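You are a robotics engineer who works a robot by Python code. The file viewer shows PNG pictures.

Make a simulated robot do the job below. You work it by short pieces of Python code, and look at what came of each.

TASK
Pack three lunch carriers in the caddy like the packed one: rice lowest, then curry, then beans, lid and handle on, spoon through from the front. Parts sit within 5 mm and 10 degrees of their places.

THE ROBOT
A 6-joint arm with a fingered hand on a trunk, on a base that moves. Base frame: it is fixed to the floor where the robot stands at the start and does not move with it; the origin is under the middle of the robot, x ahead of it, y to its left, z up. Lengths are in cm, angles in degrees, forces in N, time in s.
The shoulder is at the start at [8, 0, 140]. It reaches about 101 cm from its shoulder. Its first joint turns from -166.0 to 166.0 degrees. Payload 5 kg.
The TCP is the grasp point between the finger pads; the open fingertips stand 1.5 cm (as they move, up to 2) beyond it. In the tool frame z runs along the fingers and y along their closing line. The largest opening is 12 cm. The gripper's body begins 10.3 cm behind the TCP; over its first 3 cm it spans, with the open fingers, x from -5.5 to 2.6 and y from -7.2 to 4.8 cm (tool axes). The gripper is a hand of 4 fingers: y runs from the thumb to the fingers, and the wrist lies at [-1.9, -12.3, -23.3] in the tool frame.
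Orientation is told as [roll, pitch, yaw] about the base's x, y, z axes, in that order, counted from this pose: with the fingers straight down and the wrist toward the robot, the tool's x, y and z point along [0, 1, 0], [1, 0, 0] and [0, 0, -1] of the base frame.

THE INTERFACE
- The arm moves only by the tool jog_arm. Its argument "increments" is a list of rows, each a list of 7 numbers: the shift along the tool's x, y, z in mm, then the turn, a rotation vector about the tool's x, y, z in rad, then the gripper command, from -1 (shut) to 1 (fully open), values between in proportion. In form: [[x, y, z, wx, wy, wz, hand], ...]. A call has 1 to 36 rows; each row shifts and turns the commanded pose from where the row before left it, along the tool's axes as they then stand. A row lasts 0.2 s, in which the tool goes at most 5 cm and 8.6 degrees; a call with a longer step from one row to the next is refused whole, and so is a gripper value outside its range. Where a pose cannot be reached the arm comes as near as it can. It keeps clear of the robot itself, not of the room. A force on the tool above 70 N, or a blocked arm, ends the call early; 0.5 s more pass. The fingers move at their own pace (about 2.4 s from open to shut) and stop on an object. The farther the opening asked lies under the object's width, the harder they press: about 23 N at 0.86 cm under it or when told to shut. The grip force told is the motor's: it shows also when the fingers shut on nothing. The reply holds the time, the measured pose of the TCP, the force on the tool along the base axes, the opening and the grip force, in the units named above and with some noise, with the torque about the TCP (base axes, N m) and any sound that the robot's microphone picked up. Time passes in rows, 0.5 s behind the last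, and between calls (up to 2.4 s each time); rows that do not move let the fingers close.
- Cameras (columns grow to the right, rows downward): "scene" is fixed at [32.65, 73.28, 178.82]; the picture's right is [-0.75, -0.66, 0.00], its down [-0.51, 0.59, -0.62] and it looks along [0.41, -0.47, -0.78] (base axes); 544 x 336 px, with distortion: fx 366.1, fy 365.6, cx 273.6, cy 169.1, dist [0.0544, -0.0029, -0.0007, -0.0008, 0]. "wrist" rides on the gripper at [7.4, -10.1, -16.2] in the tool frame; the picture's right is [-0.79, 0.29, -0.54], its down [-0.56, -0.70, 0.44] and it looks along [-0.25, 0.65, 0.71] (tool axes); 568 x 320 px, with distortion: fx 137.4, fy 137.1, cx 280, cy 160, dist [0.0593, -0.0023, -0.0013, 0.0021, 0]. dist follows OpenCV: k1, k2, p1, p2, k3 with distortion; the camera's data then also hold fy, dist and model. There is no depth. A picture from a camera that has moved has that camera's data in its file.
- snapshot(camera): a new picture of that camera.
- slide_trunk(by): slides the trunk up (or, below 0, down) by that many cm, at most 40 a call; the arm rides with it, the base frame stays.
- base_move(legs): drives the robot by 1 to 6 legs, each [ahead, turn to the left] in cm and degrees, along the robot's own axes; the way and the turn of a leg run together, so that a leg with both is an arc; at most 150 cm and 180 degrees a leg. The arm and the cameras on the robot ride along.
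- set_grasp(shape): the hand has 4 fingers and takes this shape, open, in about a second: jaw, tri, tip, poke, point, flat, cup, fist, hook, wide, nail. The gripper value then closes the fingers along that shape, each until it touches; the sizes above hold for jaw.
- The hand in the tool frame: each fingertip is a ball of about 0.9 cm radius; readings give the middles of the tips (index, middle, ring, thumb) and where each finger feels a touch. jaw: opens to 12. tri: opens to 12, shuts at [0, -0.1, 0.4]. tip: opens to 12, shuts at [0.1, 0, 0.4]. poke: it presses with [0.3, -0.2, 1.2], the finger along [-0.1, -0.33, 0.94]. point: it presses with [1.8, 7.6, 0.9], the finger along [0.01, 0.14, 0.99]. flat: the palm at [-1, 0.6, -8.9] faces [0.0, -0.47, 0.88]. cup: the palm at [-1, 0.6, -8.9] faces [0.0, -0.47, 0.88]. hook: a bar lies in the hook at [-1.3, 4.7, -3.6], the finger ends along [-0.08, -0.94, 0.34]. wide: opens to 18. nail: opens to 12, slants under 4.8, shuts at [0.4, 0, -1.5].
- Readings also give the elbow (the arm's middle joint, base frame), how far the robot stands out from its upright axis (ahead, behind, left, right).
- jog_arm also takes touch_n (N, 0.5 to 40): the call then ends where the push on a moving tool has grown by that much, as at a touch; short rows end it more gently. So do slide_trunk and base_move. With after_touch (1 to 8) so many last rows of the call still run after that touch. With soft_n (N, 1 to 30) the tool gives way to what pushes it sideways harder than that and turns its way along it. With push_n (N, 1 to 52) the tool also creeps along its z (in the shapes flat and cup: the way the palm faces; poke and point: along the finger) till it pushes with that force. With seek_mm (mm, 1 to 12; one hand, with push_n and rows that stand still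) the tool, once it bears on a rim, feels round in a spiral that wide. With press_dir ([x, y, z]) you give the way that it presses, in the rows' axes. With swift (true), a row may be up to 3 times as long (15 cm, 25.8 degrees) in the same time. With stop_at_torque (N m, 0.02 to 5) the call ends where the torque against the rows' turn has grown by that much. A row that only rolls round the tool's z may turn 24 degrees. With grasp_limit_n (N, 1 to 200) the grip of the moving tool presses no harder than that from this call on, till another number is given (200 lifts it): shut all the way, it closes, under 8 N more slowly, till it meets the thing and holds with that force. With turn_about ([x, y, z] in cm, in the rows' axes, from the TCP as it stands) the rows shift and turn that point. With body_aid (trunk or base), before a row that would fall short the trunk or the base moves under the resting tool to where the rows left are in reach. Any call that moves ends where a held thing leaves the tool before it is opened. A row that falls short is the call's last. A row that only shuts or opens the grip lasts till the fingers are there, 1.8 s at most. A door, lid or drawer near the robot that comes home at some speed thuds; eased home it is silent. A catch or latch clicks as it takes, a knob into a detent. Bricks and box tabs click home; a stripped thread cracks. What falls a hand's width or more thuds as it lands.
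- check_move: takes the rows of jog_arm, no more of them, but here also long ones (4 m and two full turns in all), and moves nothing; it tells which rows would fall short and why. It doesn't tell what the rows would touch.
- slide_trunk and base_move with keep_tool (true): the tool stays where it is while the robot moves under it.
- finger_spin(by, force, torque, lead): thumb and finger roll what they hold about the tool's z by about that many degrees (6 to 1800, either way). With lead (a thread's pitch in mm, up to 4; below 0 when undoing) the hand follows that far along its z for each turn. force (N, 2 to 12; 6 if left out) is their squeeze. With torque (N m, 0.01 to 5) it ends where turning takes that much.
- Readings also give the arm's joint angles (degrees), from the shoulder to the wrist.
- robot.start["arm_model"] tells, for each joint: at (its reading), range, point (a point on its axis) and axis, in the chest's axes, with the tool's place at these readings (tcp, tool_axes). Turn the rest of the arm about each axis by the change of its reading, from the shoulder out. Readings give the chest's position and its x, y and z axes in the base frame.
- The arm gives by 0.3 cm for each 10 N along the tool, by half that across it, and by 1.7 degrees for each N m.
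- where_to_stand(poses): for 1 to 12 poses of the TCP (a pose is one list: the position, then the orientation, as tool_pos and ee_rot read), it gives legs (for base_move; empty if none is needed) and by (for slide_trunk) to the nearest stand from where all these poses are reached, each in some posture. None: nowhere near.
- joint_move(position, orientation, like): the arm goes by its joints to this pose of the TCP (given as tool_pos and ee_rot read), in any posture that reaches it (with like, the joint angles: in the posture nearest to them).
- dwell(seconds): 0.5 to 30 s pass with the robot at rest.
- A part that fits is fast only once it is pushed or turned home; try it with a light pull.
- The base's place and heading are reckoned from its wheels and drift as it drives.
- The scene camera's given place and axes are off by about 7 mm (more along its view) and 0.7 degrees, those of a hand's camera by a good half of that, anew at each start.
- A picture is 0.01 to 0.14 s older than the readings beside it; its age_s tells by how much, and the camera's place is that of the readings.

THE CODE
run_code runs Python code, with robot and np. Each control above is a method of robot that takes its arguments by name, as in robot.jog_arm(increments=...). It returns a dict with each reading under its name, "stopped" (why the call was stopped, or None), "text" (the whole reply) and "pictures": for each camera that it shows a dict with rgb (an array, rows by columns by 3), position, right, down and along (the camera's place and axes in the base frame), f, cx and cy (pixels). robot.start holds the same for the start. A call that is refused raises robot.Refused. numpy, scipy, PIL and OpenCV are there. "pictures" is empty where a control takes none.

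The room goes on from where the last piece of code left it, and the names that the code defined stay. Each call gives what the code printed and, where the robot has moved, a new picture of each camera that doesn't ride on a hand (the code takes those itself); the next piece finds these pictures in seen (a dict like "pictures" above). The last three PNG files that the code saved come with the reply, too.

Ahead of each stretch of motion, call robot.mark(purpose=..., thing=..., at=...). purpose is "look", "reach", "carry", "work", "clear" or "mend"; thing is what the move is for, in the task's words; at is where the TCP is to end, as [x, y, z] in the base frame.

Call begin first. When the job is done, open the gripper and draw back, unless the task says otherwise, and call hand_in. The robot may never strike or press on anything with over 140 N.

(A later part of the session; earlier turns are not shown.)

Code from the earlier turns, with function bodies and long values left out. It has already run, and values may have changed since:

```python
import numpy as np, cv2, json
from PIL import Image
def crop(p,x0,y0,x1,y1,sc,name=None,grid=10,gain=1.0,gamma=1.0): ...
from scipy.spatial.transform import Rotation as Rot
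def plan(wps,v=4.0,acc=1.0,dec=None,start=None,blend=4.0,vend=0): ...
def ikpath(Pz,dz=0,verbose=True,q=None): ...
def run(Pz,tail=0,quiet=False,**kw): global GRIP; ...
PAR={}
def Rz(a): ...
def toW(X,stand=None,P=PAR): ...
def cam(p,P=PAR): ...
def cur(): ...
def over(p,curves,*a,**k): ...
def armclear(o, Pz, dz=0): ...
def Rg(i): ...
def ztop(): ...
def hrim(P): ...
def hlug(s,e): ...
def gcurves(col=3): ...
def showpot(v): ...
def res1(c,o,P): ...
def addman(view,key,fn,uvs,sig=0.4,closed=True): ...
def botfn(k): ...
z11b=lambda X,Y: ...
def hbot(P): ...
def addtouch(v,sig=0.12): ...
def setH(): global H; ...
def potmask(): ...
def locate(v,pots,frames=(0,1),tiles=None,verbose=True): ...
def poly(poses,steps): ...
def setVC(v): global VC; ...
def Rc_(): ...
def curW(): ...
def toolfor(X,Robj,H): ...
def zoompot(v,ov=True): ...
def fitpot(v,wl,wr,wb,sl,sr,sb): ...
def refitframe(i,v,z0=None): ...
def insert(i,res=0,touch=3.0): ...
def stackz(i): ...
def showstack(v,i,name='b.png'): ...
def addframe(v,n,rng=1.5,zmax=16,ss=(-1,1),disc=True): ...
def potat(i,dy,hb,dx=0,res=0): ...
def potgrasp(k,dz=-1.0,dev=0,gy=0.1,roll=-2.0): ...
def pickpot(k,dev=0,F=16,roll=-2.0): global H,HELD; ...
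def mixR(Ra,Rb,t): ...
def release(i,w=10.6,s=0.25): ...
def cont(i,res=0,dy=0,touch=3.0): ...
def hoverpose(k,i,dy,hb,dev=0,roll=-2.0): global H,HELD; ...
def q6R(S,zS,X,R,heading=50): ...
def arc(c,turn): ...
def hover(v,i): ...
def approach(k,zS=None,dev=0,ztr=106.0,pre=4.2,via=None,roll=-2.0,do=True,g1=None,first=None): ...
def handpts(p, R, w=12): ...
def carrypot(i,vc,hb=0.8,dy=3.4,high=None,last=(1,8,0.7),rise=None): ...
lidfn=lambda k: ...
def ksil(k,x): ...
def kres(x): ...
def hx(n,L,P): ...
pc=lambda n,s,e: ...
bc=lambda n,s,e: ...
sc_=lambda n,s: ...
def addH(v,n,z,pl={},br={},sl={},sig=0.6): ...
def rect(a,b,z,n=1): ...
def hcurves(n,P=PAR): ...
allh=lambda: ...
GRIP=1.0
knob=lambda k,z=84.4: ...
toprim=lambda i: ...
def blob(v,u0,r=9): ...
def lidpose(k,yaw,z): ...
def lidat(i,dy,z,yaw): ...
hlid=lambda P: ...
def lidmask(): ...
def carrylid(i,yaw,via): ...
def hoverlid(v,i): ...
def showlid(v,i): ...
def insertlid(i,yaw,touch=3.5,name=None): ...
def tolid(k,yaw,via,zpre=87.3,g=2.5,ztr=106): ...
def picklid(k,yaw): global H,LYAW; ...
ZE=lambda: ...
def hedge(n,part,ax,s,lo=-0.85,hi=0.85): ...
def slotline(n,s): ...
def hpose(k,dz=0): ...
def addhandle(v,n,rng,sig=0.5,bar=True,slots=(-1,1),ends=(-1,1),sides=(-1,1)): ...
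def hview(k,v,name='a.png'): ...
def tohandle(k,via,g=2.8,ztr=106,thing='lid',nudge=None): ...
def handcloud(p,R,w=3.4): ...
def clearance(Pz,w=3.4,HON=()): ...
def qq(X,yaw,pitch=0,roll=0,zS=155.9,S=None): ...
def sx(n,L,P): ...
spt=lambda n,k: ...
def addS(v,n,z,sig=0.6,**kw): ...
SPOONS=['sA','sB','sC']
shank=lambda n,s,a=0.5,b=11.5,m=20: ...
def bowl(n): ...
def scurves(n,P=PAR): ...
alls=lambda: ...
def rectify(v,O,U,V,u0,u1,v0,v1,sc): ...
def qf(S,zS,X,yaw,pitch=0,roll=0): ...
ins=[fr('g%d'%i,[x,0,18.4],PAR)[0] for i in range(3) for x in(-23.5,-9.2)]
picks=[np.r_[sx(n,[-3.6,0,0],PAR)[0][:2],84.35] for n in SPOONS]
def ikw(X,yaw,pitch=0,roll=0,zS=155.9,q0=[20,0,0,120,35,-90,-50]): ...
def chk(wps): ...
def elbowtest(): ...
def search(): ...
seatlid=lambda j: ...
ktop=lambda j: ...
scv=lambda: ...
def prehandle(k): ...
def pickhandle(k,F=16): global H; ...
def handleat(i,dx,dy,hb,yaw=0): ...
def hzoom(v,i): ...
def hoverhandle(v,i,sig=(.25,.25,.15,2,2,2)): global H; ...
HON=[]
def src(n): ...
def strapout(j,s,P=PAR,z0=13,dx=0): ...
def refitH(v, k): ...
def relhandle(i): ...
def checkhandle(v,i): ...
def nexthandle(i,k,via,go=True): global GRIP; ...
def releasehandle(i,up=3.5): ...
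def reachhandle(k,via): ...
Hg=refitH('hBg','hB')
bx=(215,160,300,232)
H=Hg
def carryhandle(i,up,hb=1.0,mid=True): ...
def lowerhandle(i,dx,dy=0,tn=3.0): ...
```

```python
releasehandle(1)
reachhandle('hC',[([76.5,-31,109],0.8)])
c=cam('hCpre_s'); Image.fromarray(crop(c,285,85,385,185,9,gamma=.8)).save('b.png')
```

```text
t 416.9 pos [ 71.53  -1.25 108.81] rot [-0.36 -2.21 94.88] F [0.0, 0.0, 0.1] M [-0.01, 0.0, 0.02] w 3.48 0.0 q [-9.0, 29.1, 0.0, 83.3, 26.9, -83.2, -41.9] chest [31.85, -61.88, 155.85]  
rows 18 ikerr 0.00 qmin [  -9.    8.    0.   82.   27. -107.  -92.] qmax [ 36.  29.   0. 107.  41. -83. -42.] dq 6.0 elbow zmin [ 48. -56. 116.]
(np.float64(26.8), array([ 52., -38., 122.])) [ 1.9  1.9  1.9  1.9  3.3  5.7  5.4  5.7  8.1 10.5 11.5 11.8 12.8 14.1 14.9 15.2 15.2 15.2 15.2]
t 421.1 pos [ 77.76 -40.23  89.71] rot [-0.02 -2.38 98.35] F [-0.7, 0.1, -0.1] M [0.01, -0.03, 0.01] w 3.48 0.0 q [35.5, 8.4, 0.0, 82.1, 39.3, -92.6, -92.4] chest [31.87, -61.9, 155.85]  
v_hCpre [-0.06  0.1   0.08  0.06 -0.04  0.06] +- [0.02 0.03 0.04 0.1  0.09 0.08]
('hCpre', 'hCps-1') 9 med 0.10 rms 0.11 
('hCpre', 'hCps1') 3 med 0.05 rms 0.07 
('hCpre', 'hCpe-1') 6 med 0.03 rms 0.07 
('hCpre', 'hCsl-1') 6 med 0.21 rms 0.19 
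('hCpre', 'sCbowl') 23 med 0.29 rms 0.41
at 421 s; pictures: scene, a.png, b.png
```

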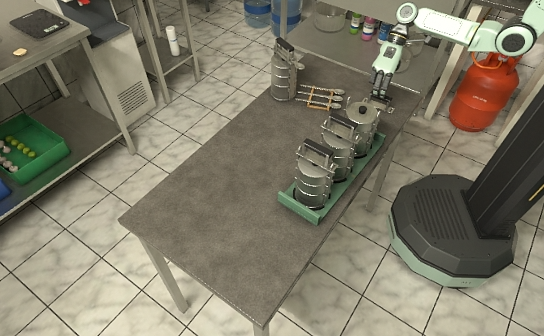

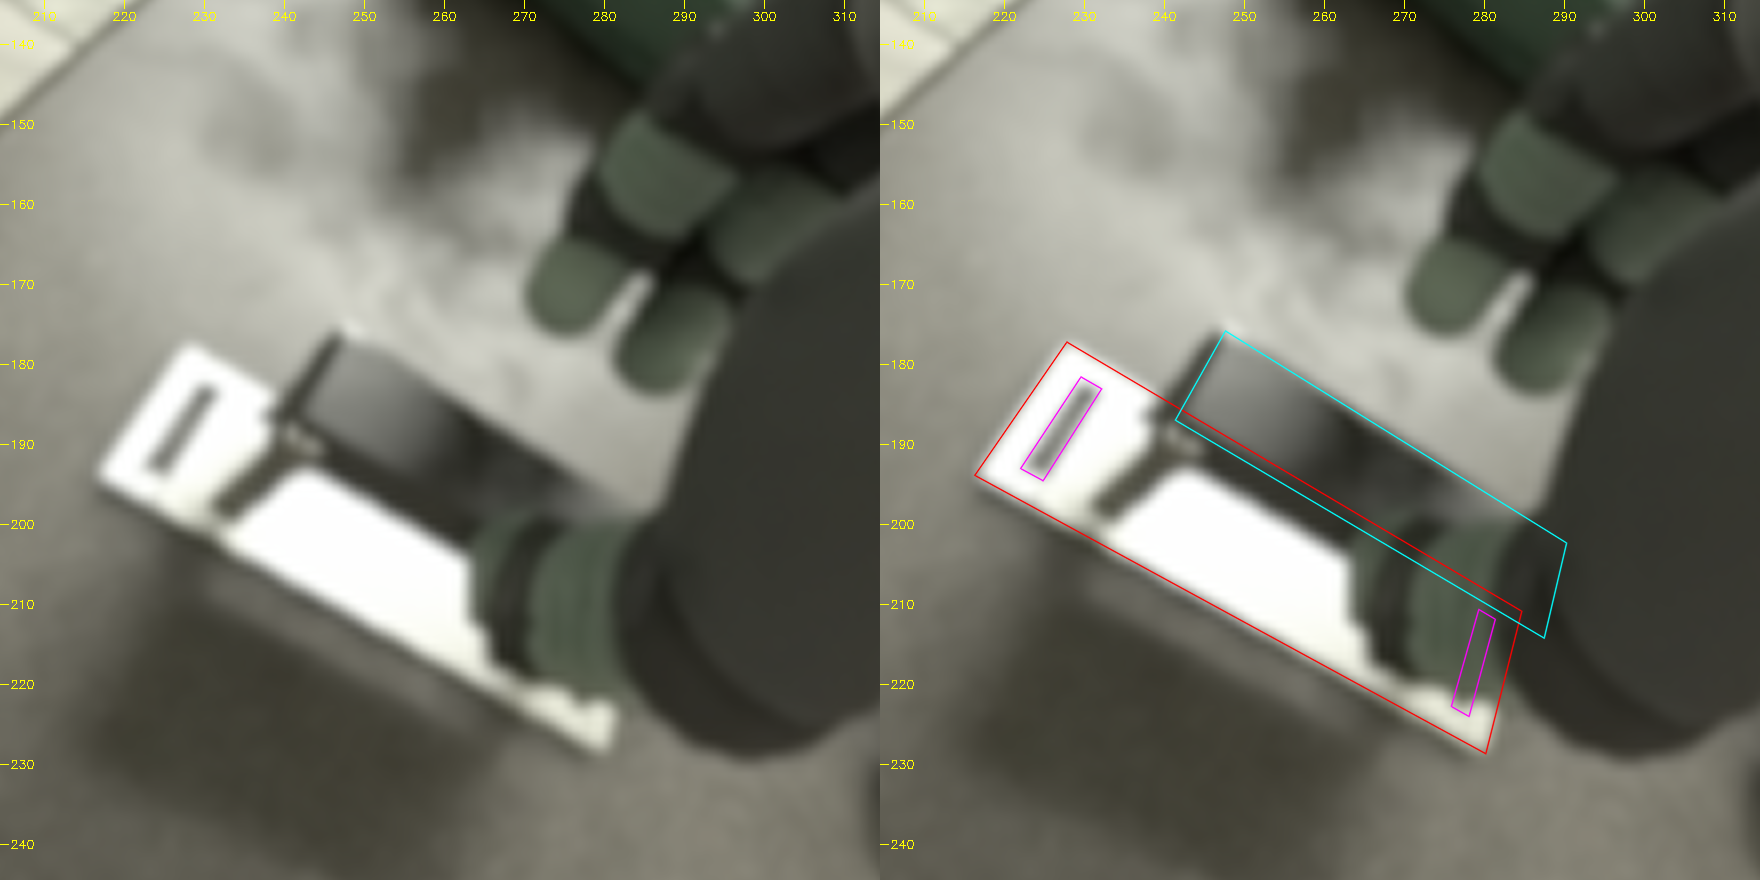

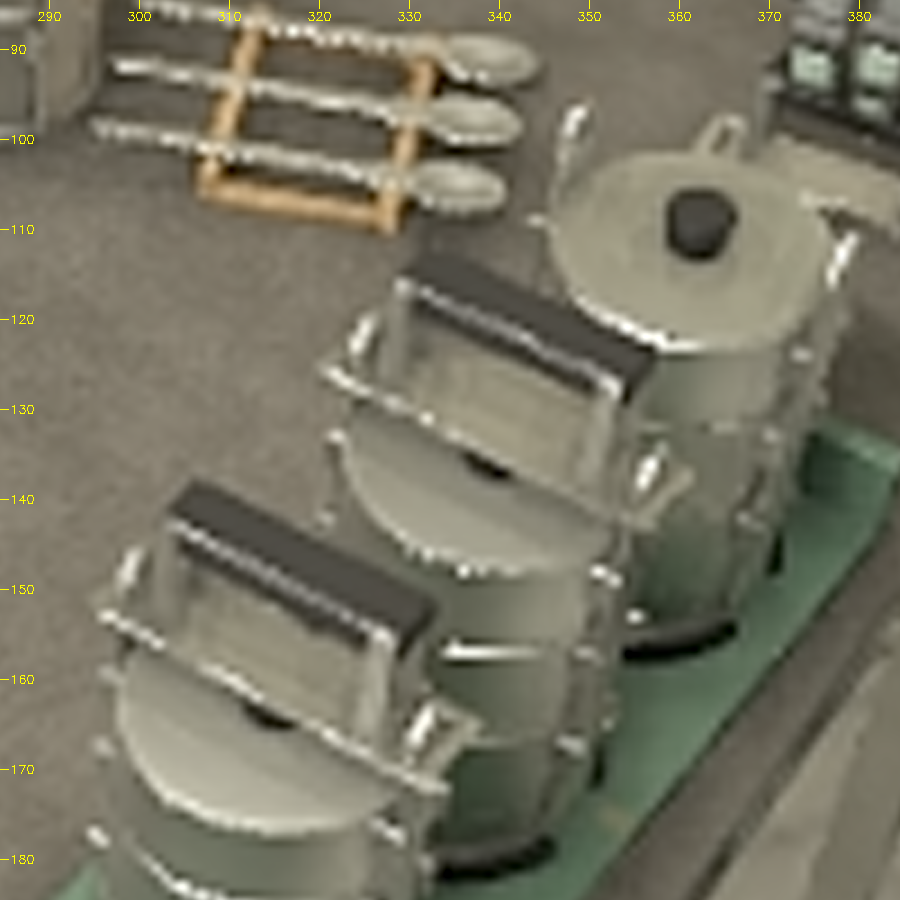

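```python
pickhandle('hC',F=20)
Hg=refitH('hCg','hC'); print(Hg[0],H[0],np.degrees(Rot.from_matrix(Hg[1]@H[1].T).as_rotvec()))
bx=(215,160,300,232)
Image.fromarray(np.hstack([crop(cam('hCg'),*bx,11),over(cam('hCg'),hcurves('hh'),bx,11)])).save('b.png')
```

```text
rows 8 ikerr 0.01 qmin [ 36.   8.   0.  76.  39. -93. -96.] qmax [ 36.   9.   0.  82.  39. -89. -93.] dq 2.0 elbow zmin [ 48. -56. 116.]
t 424.1 pos [ 77.65 -40.43  86.86] rot [ 0.27 -1.73 98.32] F [0.3, 0.4, 0.5] M [0.01, 0.01, 0.03] w 2.05 20.0 q [35.4, 9.1, 0.0, 76.4, 38.6, -88.8, -95.3] chest [31.87, -61.89, 155.85]  
    {'mean force': [0.1, -0.17, -0.12], 'touch': [[1.09, 1.09, 0.51], [-1.22, 1.14, 0.43], None, [0.06, -1.41, 0.34]]}
[[1.08, 1.68, 0.45], [-1.2, 1.76, 0.4], [-3.24, -0.69, -7.5], [-0.02, -2.15, 0.31]]
H [-0.14 -0.15  4.88]
hh [ 76.59 -38.83  82.06   8.36   0.19   0.13] +- [0.02 0.05 0.08 0.44 1.24 0.67]
('hCg', 'hhps-1') 10 med 0.04 rms 0.06 
('hCg', 'hhpe-1') 6 med 0.17 rms 0.17 
('hCg', 'hhsl-1') 6 med 0.14 rms 0.14 
('hCg', 'hhps1') 3 med 0.09 rms 0.12 
[-0.07 -0.15  4.87] [-0.14 -0.15  4.88] [-0.2   0.11  0.55]
at 424 s; pictures: scene, b.png
```

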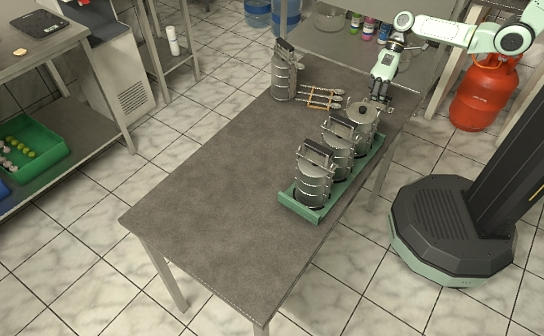

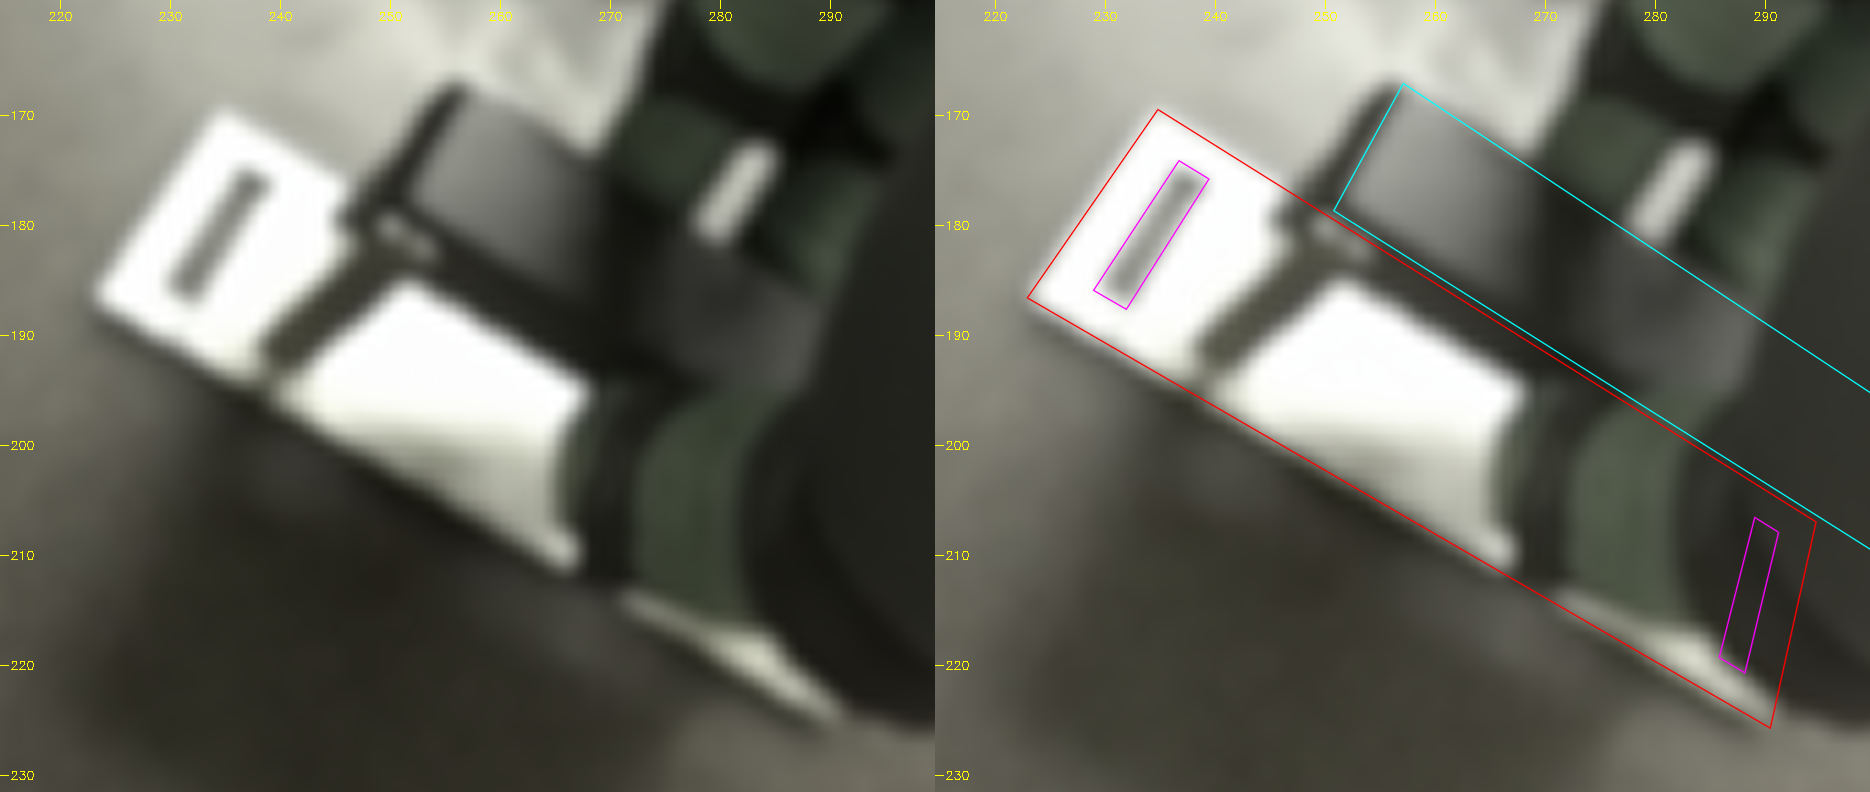

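```python
H=Hg
carryhandle(2,[75,-28])
checkhandle('hCh',2)
```

```text
rows 18 ikerr 0.01 qmin [   2.    8.    0.   77.   31. -106.  -95.] qmax [ 36.  17.   0. 110.  40. -89. -46.] dq 6.0 elbow zmin [ 47. -56. 116.]
(np.float64(30.8), array([ 49., -46., 118.])) 5.7
t 428.2 pos [ 72.1  -14.58 108.47] rot [-0.27 -1.6  94.44] F [-0.3, 0.9, -1.6] M [0.02, -0.01, -0.01] w 2.0 20.3 q [2.0, 17.2, 0.0, 102.1, 31.2, -94.4, -46.6] chest [31.85, -61.89, 155.85]  
    {'touch': [[1.09, 1.13, 0.46], [-1.04, 1.17, 0.37], None, [0.04, -1.27, 0.31]]}
[[1.08, 1.68, 0.45], [-1.14, 1.81, 0.49], [-3.31, -0.53, -7.79], [-0.01, -1.98, 0.25]]
v_hCh [-0.04  0.06 -0.03 -0.05  0.01  0.04] +- [0.03 0.03 0.04 0.08 0.1  0.09]
('hCh', 't0lid') 19 med 0.19 rms 0.44 
('hCh', 't1lid') 14 med 0.38 rms 0.51 
('hCh', 't2lid') 20 med 0.44 rms 0.48 
rel [-0.16  0.03  0.88  0.36 -0.03 -0.35]
at 428 s; pictures: scene, a.png, b.png
```

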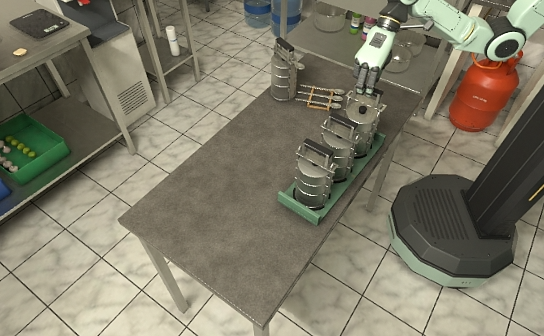

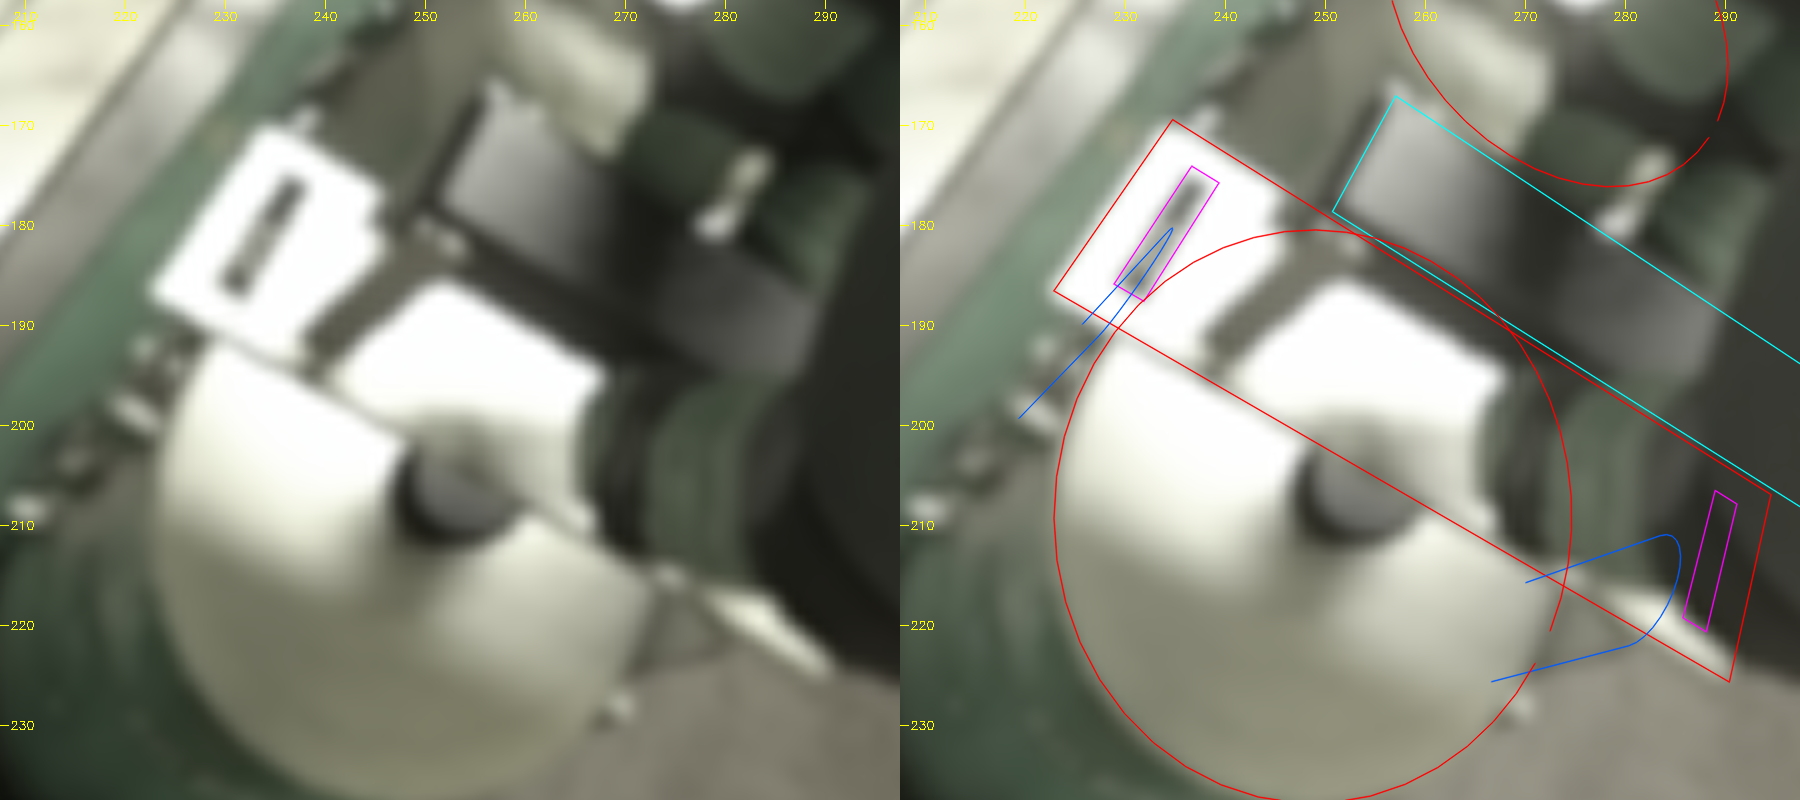

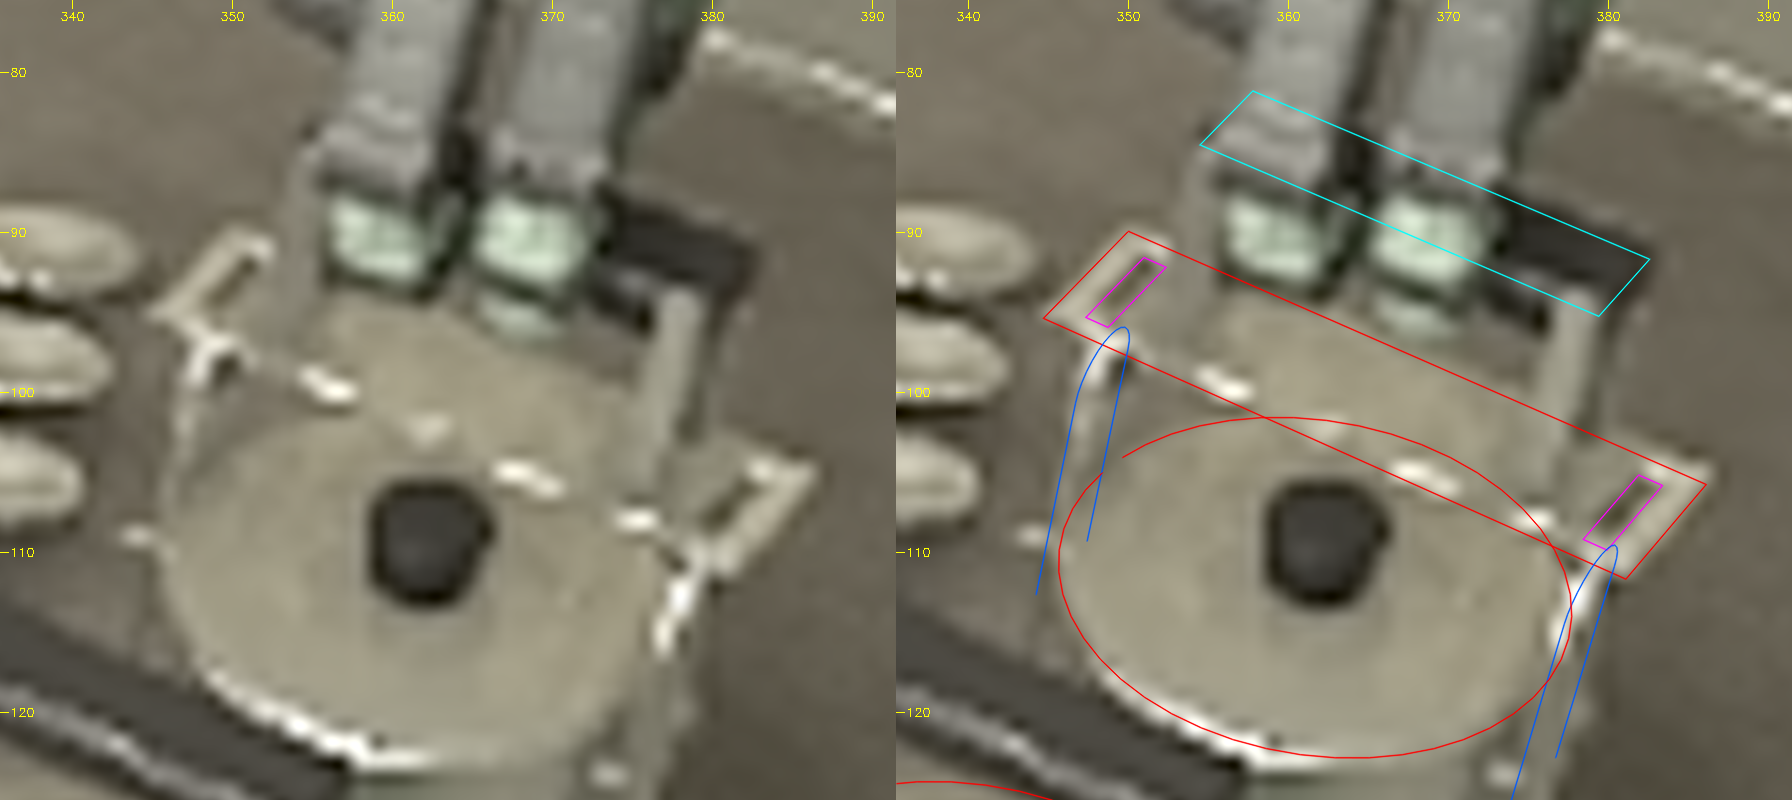

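```python
H=(H[0]+[0.06,-0.05,0],Rz(-0.8)@H[1]); print(relhandle(2))
lowerhandle(2,0.04)
checkhandle('hCdn',2)
```

```text
[-0.22 -0.02  0.88  1.16 -0.04 -0.37]
[ 0.29  0.04 -0.88]
t 430.6 pos [ 72.43 -14.57 107.51] rot [ 0.33 -1.67 93.22] F [-0.4, 0.5, 0.0] M [0.01, -0.03, 0.02] w 2.0 20.8 q [2.2, 16.9, 0.0, 100.7, 31.0, -92.8, -46.4] chest [31.84, -61.9, 155.84] STOP stopped in row 10: the force on the tool changed by as much as was asked; the commanded pose now lies on the row's line, as far along as the tool got
    {'touch': [[1.13, 1.08, 0.47], [-1.09, 1.12, 0.41], None, [0.01, -1.29, 0.27]], 'stopped in row 10': "the force on the tool changed by as much as was asked; the commanded pose now lies on the row's line, as far along as the tool got"}
[[1.08, 1.68, 0.45], [-1.14, 1.81, 0.49], [-3.31, -0.53, -7.79], [-0.01, -1.98, 0.25]]
v_hCdn [-0.03  0.06 -0.03 -0.05  0.01  0.06] +- [0.03 0.03 0.04 0.08 0.1  0.09]
('hCdn', 't0lid') 18 med 0.30 rms 0.41 
('hCdn', 't1lid') 17 med 0.57 rms 0.60 
('hCdn', 't2lid') 18 med 0.40 rms 0.44 
rel [ 0.08 -0.03 -0.08 -0.02  0.04  0.22]
at 431 s; pictures: scene, a.png, b.png
```

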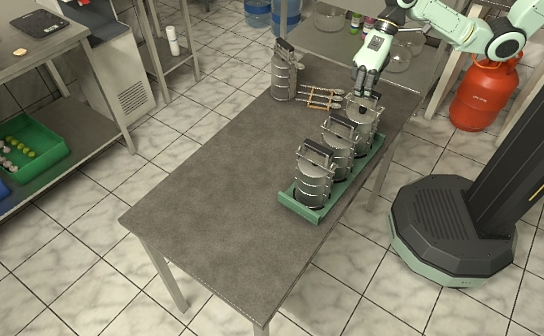

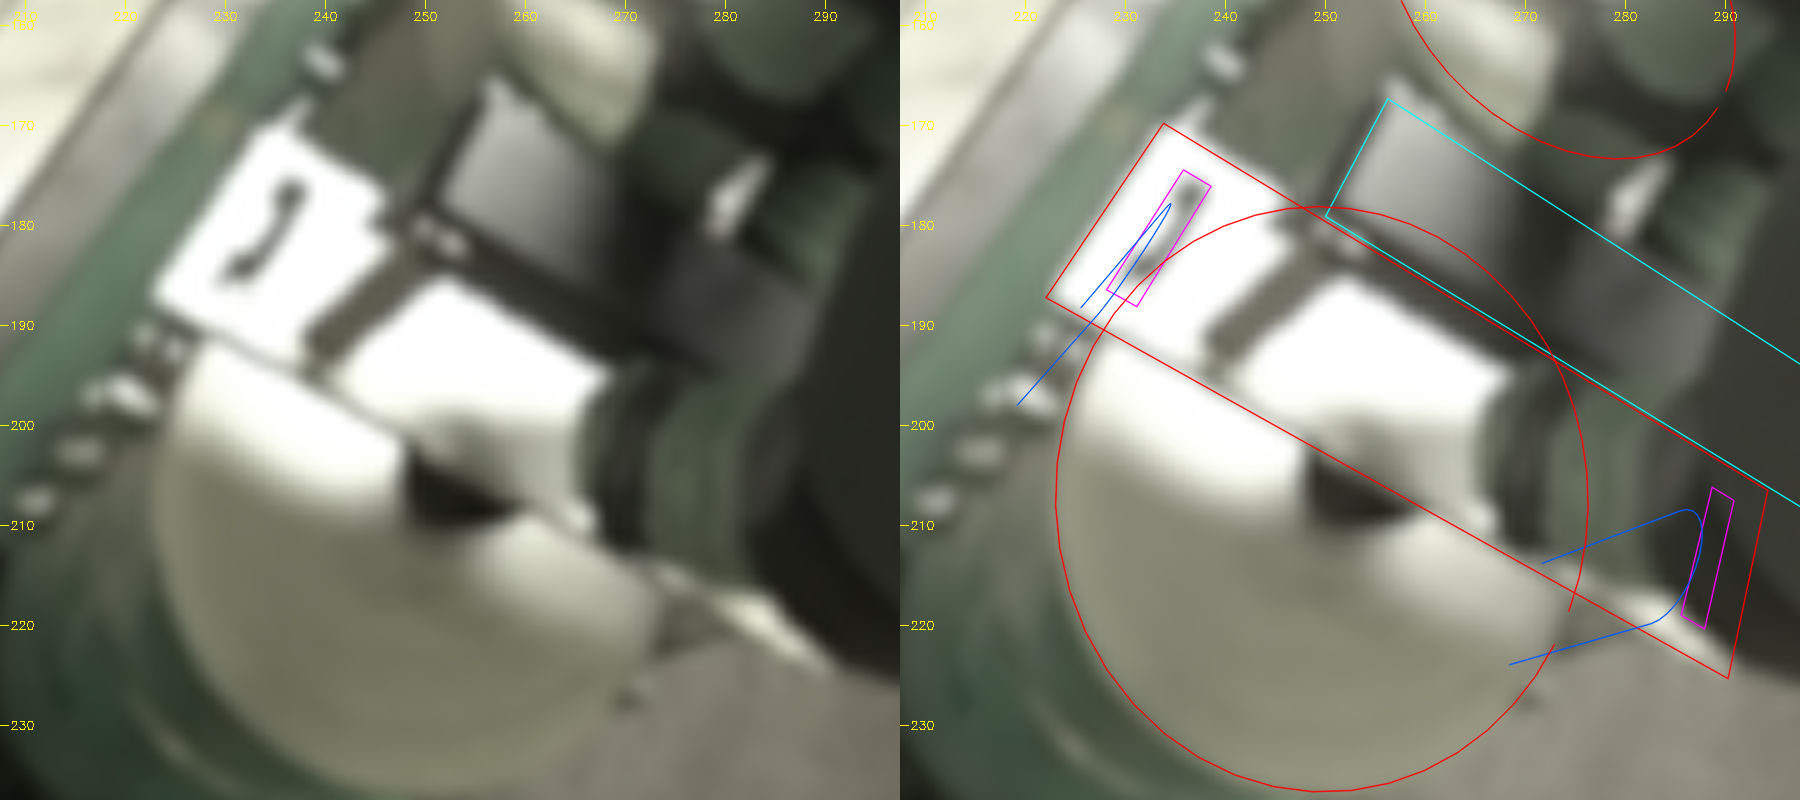

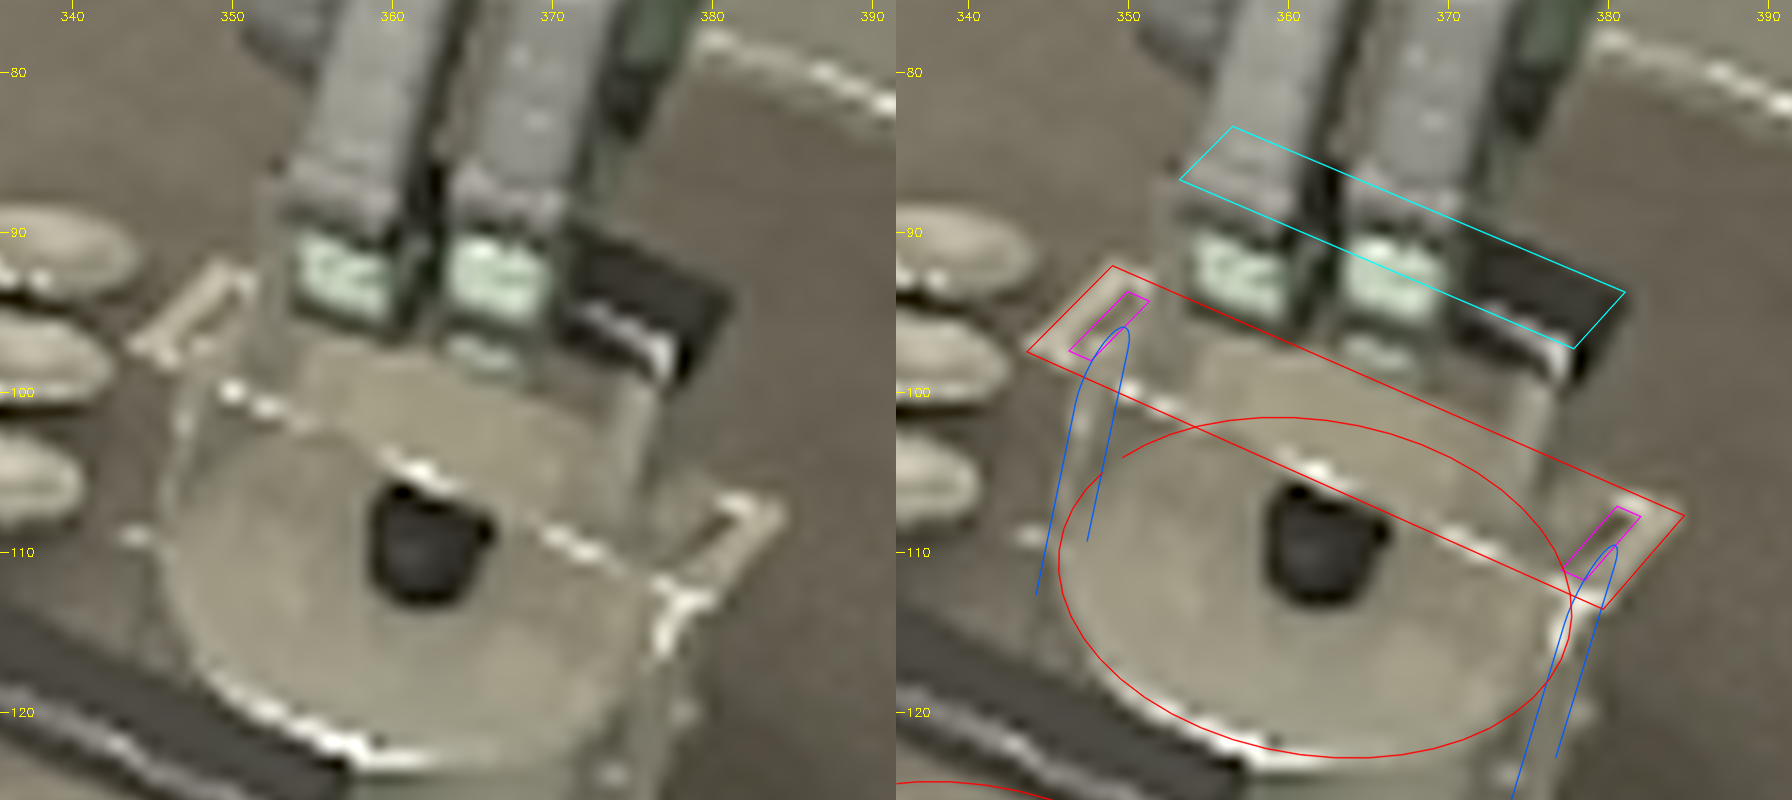

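```python
p0,Rc=cur(); ex=Rc_().T@Rg(2)@[1,0,0]
zs_=np.cumsum([0,-0.02,0.0,.05,.08,.1,.12,.15,.22,.3,.3,.28,.22,.17,.14,.12,.12,.12,.12])
Pz=[(p0-ex*0.15*min(1,k/2)-[0,0,z],Rc,GRIP) for k,z in enumerate(zs_)]
r=run(Pz,tail=1,touch_n=3); print(r['fingertips'])
checkhandle('hCdn2',2)
```

```text
t 434.3 pos [ 72.11 -14.65 105.49] rot [ 0.49 -1.6  93.23] F [-0.8, 0.8, 0.7] M [0.0, 0.02, 0.04] w 1.87 19.4 q [2.0, 15.7, 0.0, 98.9, 30.9, -90.1, -47.7] chest [31.84, -61.91, 155.85] STOP stopped in row 16: the force on the tool changed by as much as was asked; the commanded pose now lies on the row's line, as far along as the tool got
    {'touch': [[1.1, 1.06, 0.58], [-1.22, 1.12, 0.42], None, [-0.07, -1.49, 0.28]], 'stopped in row 16': "the force on the tool changed by as much as was asked; the commanded pose now lies on the row's line, as far along as the tool got"}
[[1.05, 1.73, 0.52], [-1.23, 1.67, 0.37], [-3.31, -0.53, -7.79], [-0.06, -2.09, 0.26]]
v_hCdn2 [ 0.    0.14 -0.   -0.03 -0.    0.07] +- [0.03 0.03 0.04 0.09 0.1  0.09]
('hCdn2', 't0lid') 20 med 0.37 rms 0.52 
('hCdn2', 't1lid') 12 med 0.38 rms 0.47 
('hCdn2', 't2lid') 13 med 0.55 rms 0.60 
rel [-0.21 -0.01 -2.08  0.   -0.01  0.37]
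at 434 s; pictures: scene, a.png, b.png
```

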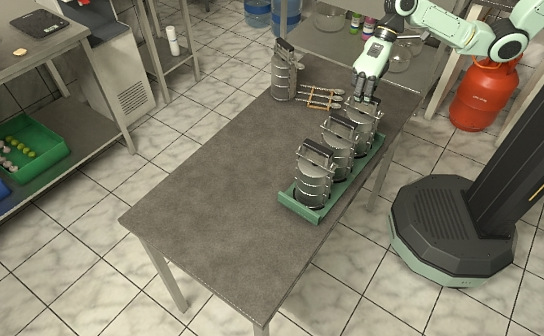

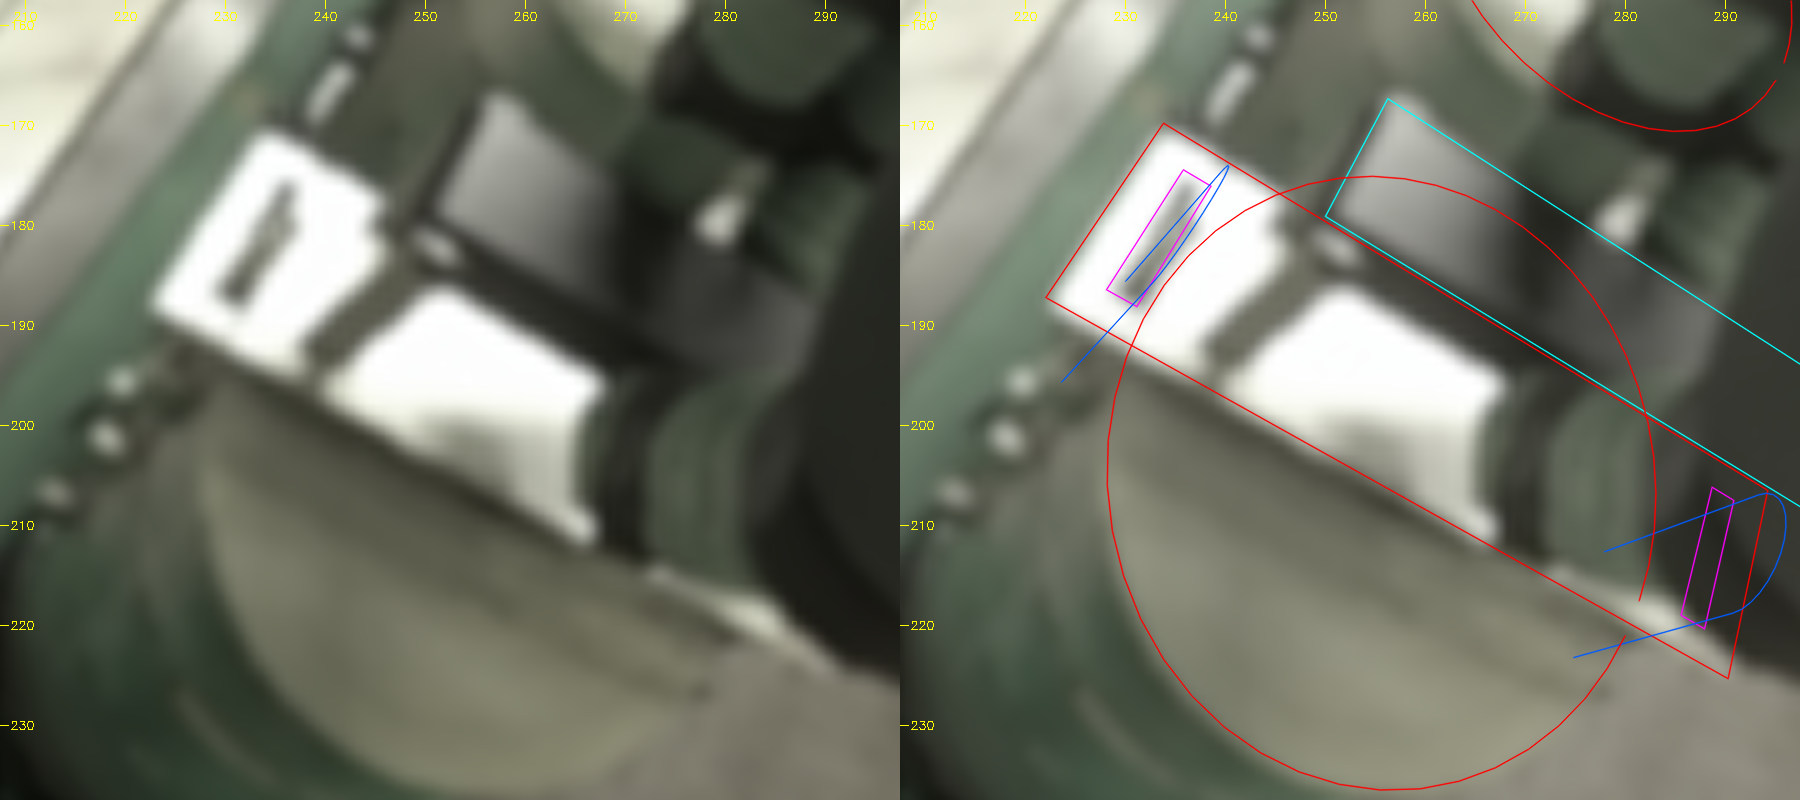

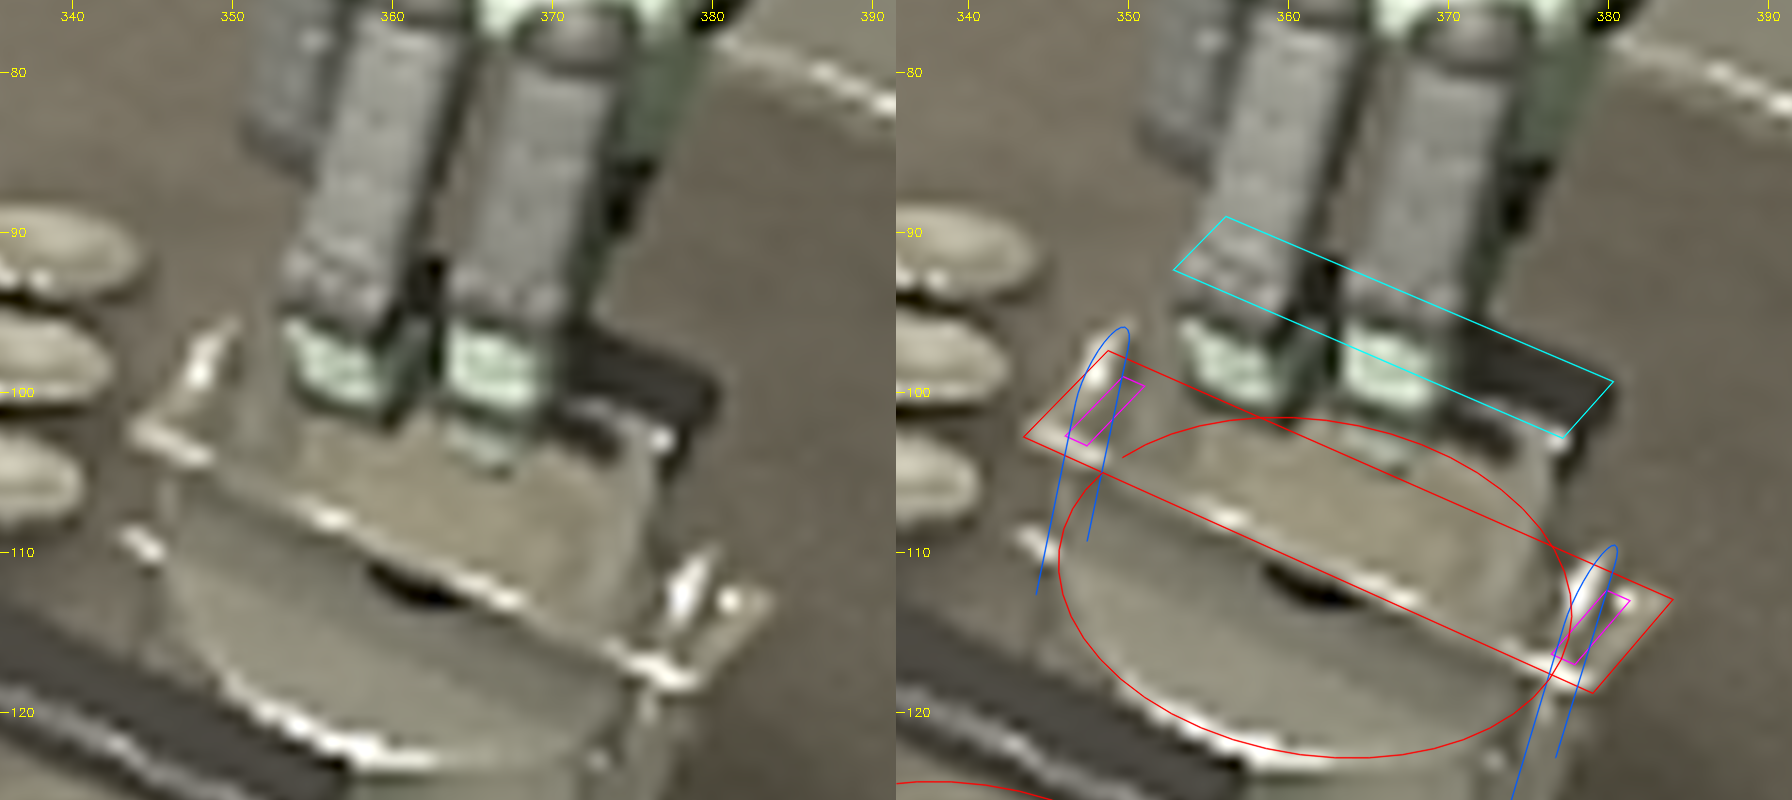

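```python
releasehandle(2)
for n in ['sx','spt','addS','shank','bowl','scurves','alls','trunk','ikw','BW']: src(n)
print(picks); print(ins); print(SPOONS)
cv=alls(); c=cam('h2rel')
Image.fromarray(over(c,cv,(0,0,568,320),3)).save('a.png')
c=cam('h2rel_s'); Image.fromarray(np.hstack([crop(c,265,35,350,115,11,gamma=.8),over(c,cv,(265,35,350,115),11)])).save('b.png')
```

```text
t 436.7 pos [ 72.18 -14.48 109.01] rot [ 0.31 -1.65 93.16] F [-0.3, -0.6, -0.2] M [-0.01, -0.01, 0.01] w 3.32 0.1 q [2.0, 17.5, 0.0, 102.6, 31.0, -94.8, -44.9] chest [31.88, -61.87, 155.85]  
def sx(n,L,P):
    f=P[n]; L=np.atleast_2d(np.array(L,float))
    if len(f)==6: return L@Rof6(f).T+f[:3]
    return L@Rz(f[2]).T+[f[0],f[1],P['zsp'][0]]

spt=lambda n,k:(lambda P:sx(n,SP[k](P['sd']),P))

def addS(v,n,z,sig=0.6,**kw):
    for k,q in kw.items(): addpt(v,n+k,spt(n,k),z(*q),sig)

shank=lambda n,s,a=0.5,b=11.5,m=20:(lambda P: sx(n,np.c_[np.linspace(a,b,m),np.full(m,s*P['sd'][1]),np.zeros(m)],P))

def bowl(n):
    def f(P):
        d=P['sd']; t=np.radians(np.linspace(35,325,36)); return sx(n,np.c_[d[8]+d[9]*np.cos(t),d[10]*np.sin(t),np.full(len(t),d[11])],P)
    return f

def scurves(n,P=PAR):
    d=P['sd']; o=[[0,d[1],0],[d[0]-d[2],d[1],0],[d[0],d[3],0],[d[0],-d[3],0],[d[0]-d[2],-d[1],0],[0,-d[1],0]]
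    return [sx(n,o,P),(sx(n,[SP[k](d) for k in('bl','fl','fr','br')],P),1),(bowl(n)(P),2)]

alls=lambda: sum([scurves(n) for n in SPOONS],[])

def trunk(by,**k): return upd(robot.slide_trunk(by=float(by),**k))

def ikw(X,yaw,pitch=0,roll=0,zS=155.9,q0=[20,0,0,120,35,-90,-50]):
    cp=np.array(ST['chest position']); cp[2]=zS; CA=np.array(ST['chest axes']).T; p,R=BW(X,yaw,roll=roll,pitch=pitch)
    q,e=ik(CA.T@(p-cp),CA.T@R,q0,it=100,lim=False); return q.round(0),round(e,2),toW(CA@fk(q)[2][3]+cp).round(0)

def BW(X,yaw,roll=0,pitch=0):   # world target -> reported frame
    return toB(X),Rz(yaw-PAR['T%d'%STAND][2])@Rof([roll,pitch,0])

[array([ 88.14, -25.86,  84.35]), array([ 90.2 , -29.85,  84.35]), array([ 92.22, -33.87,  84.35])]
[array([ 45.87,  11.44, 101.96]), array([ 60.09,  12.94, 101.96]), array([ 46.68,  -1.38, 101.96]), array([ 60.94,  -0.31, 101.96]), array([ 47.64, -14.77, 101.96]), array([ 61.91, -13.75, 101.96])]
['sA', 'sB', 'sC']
at 437 s; pictures: scene, a.png, b.png
```

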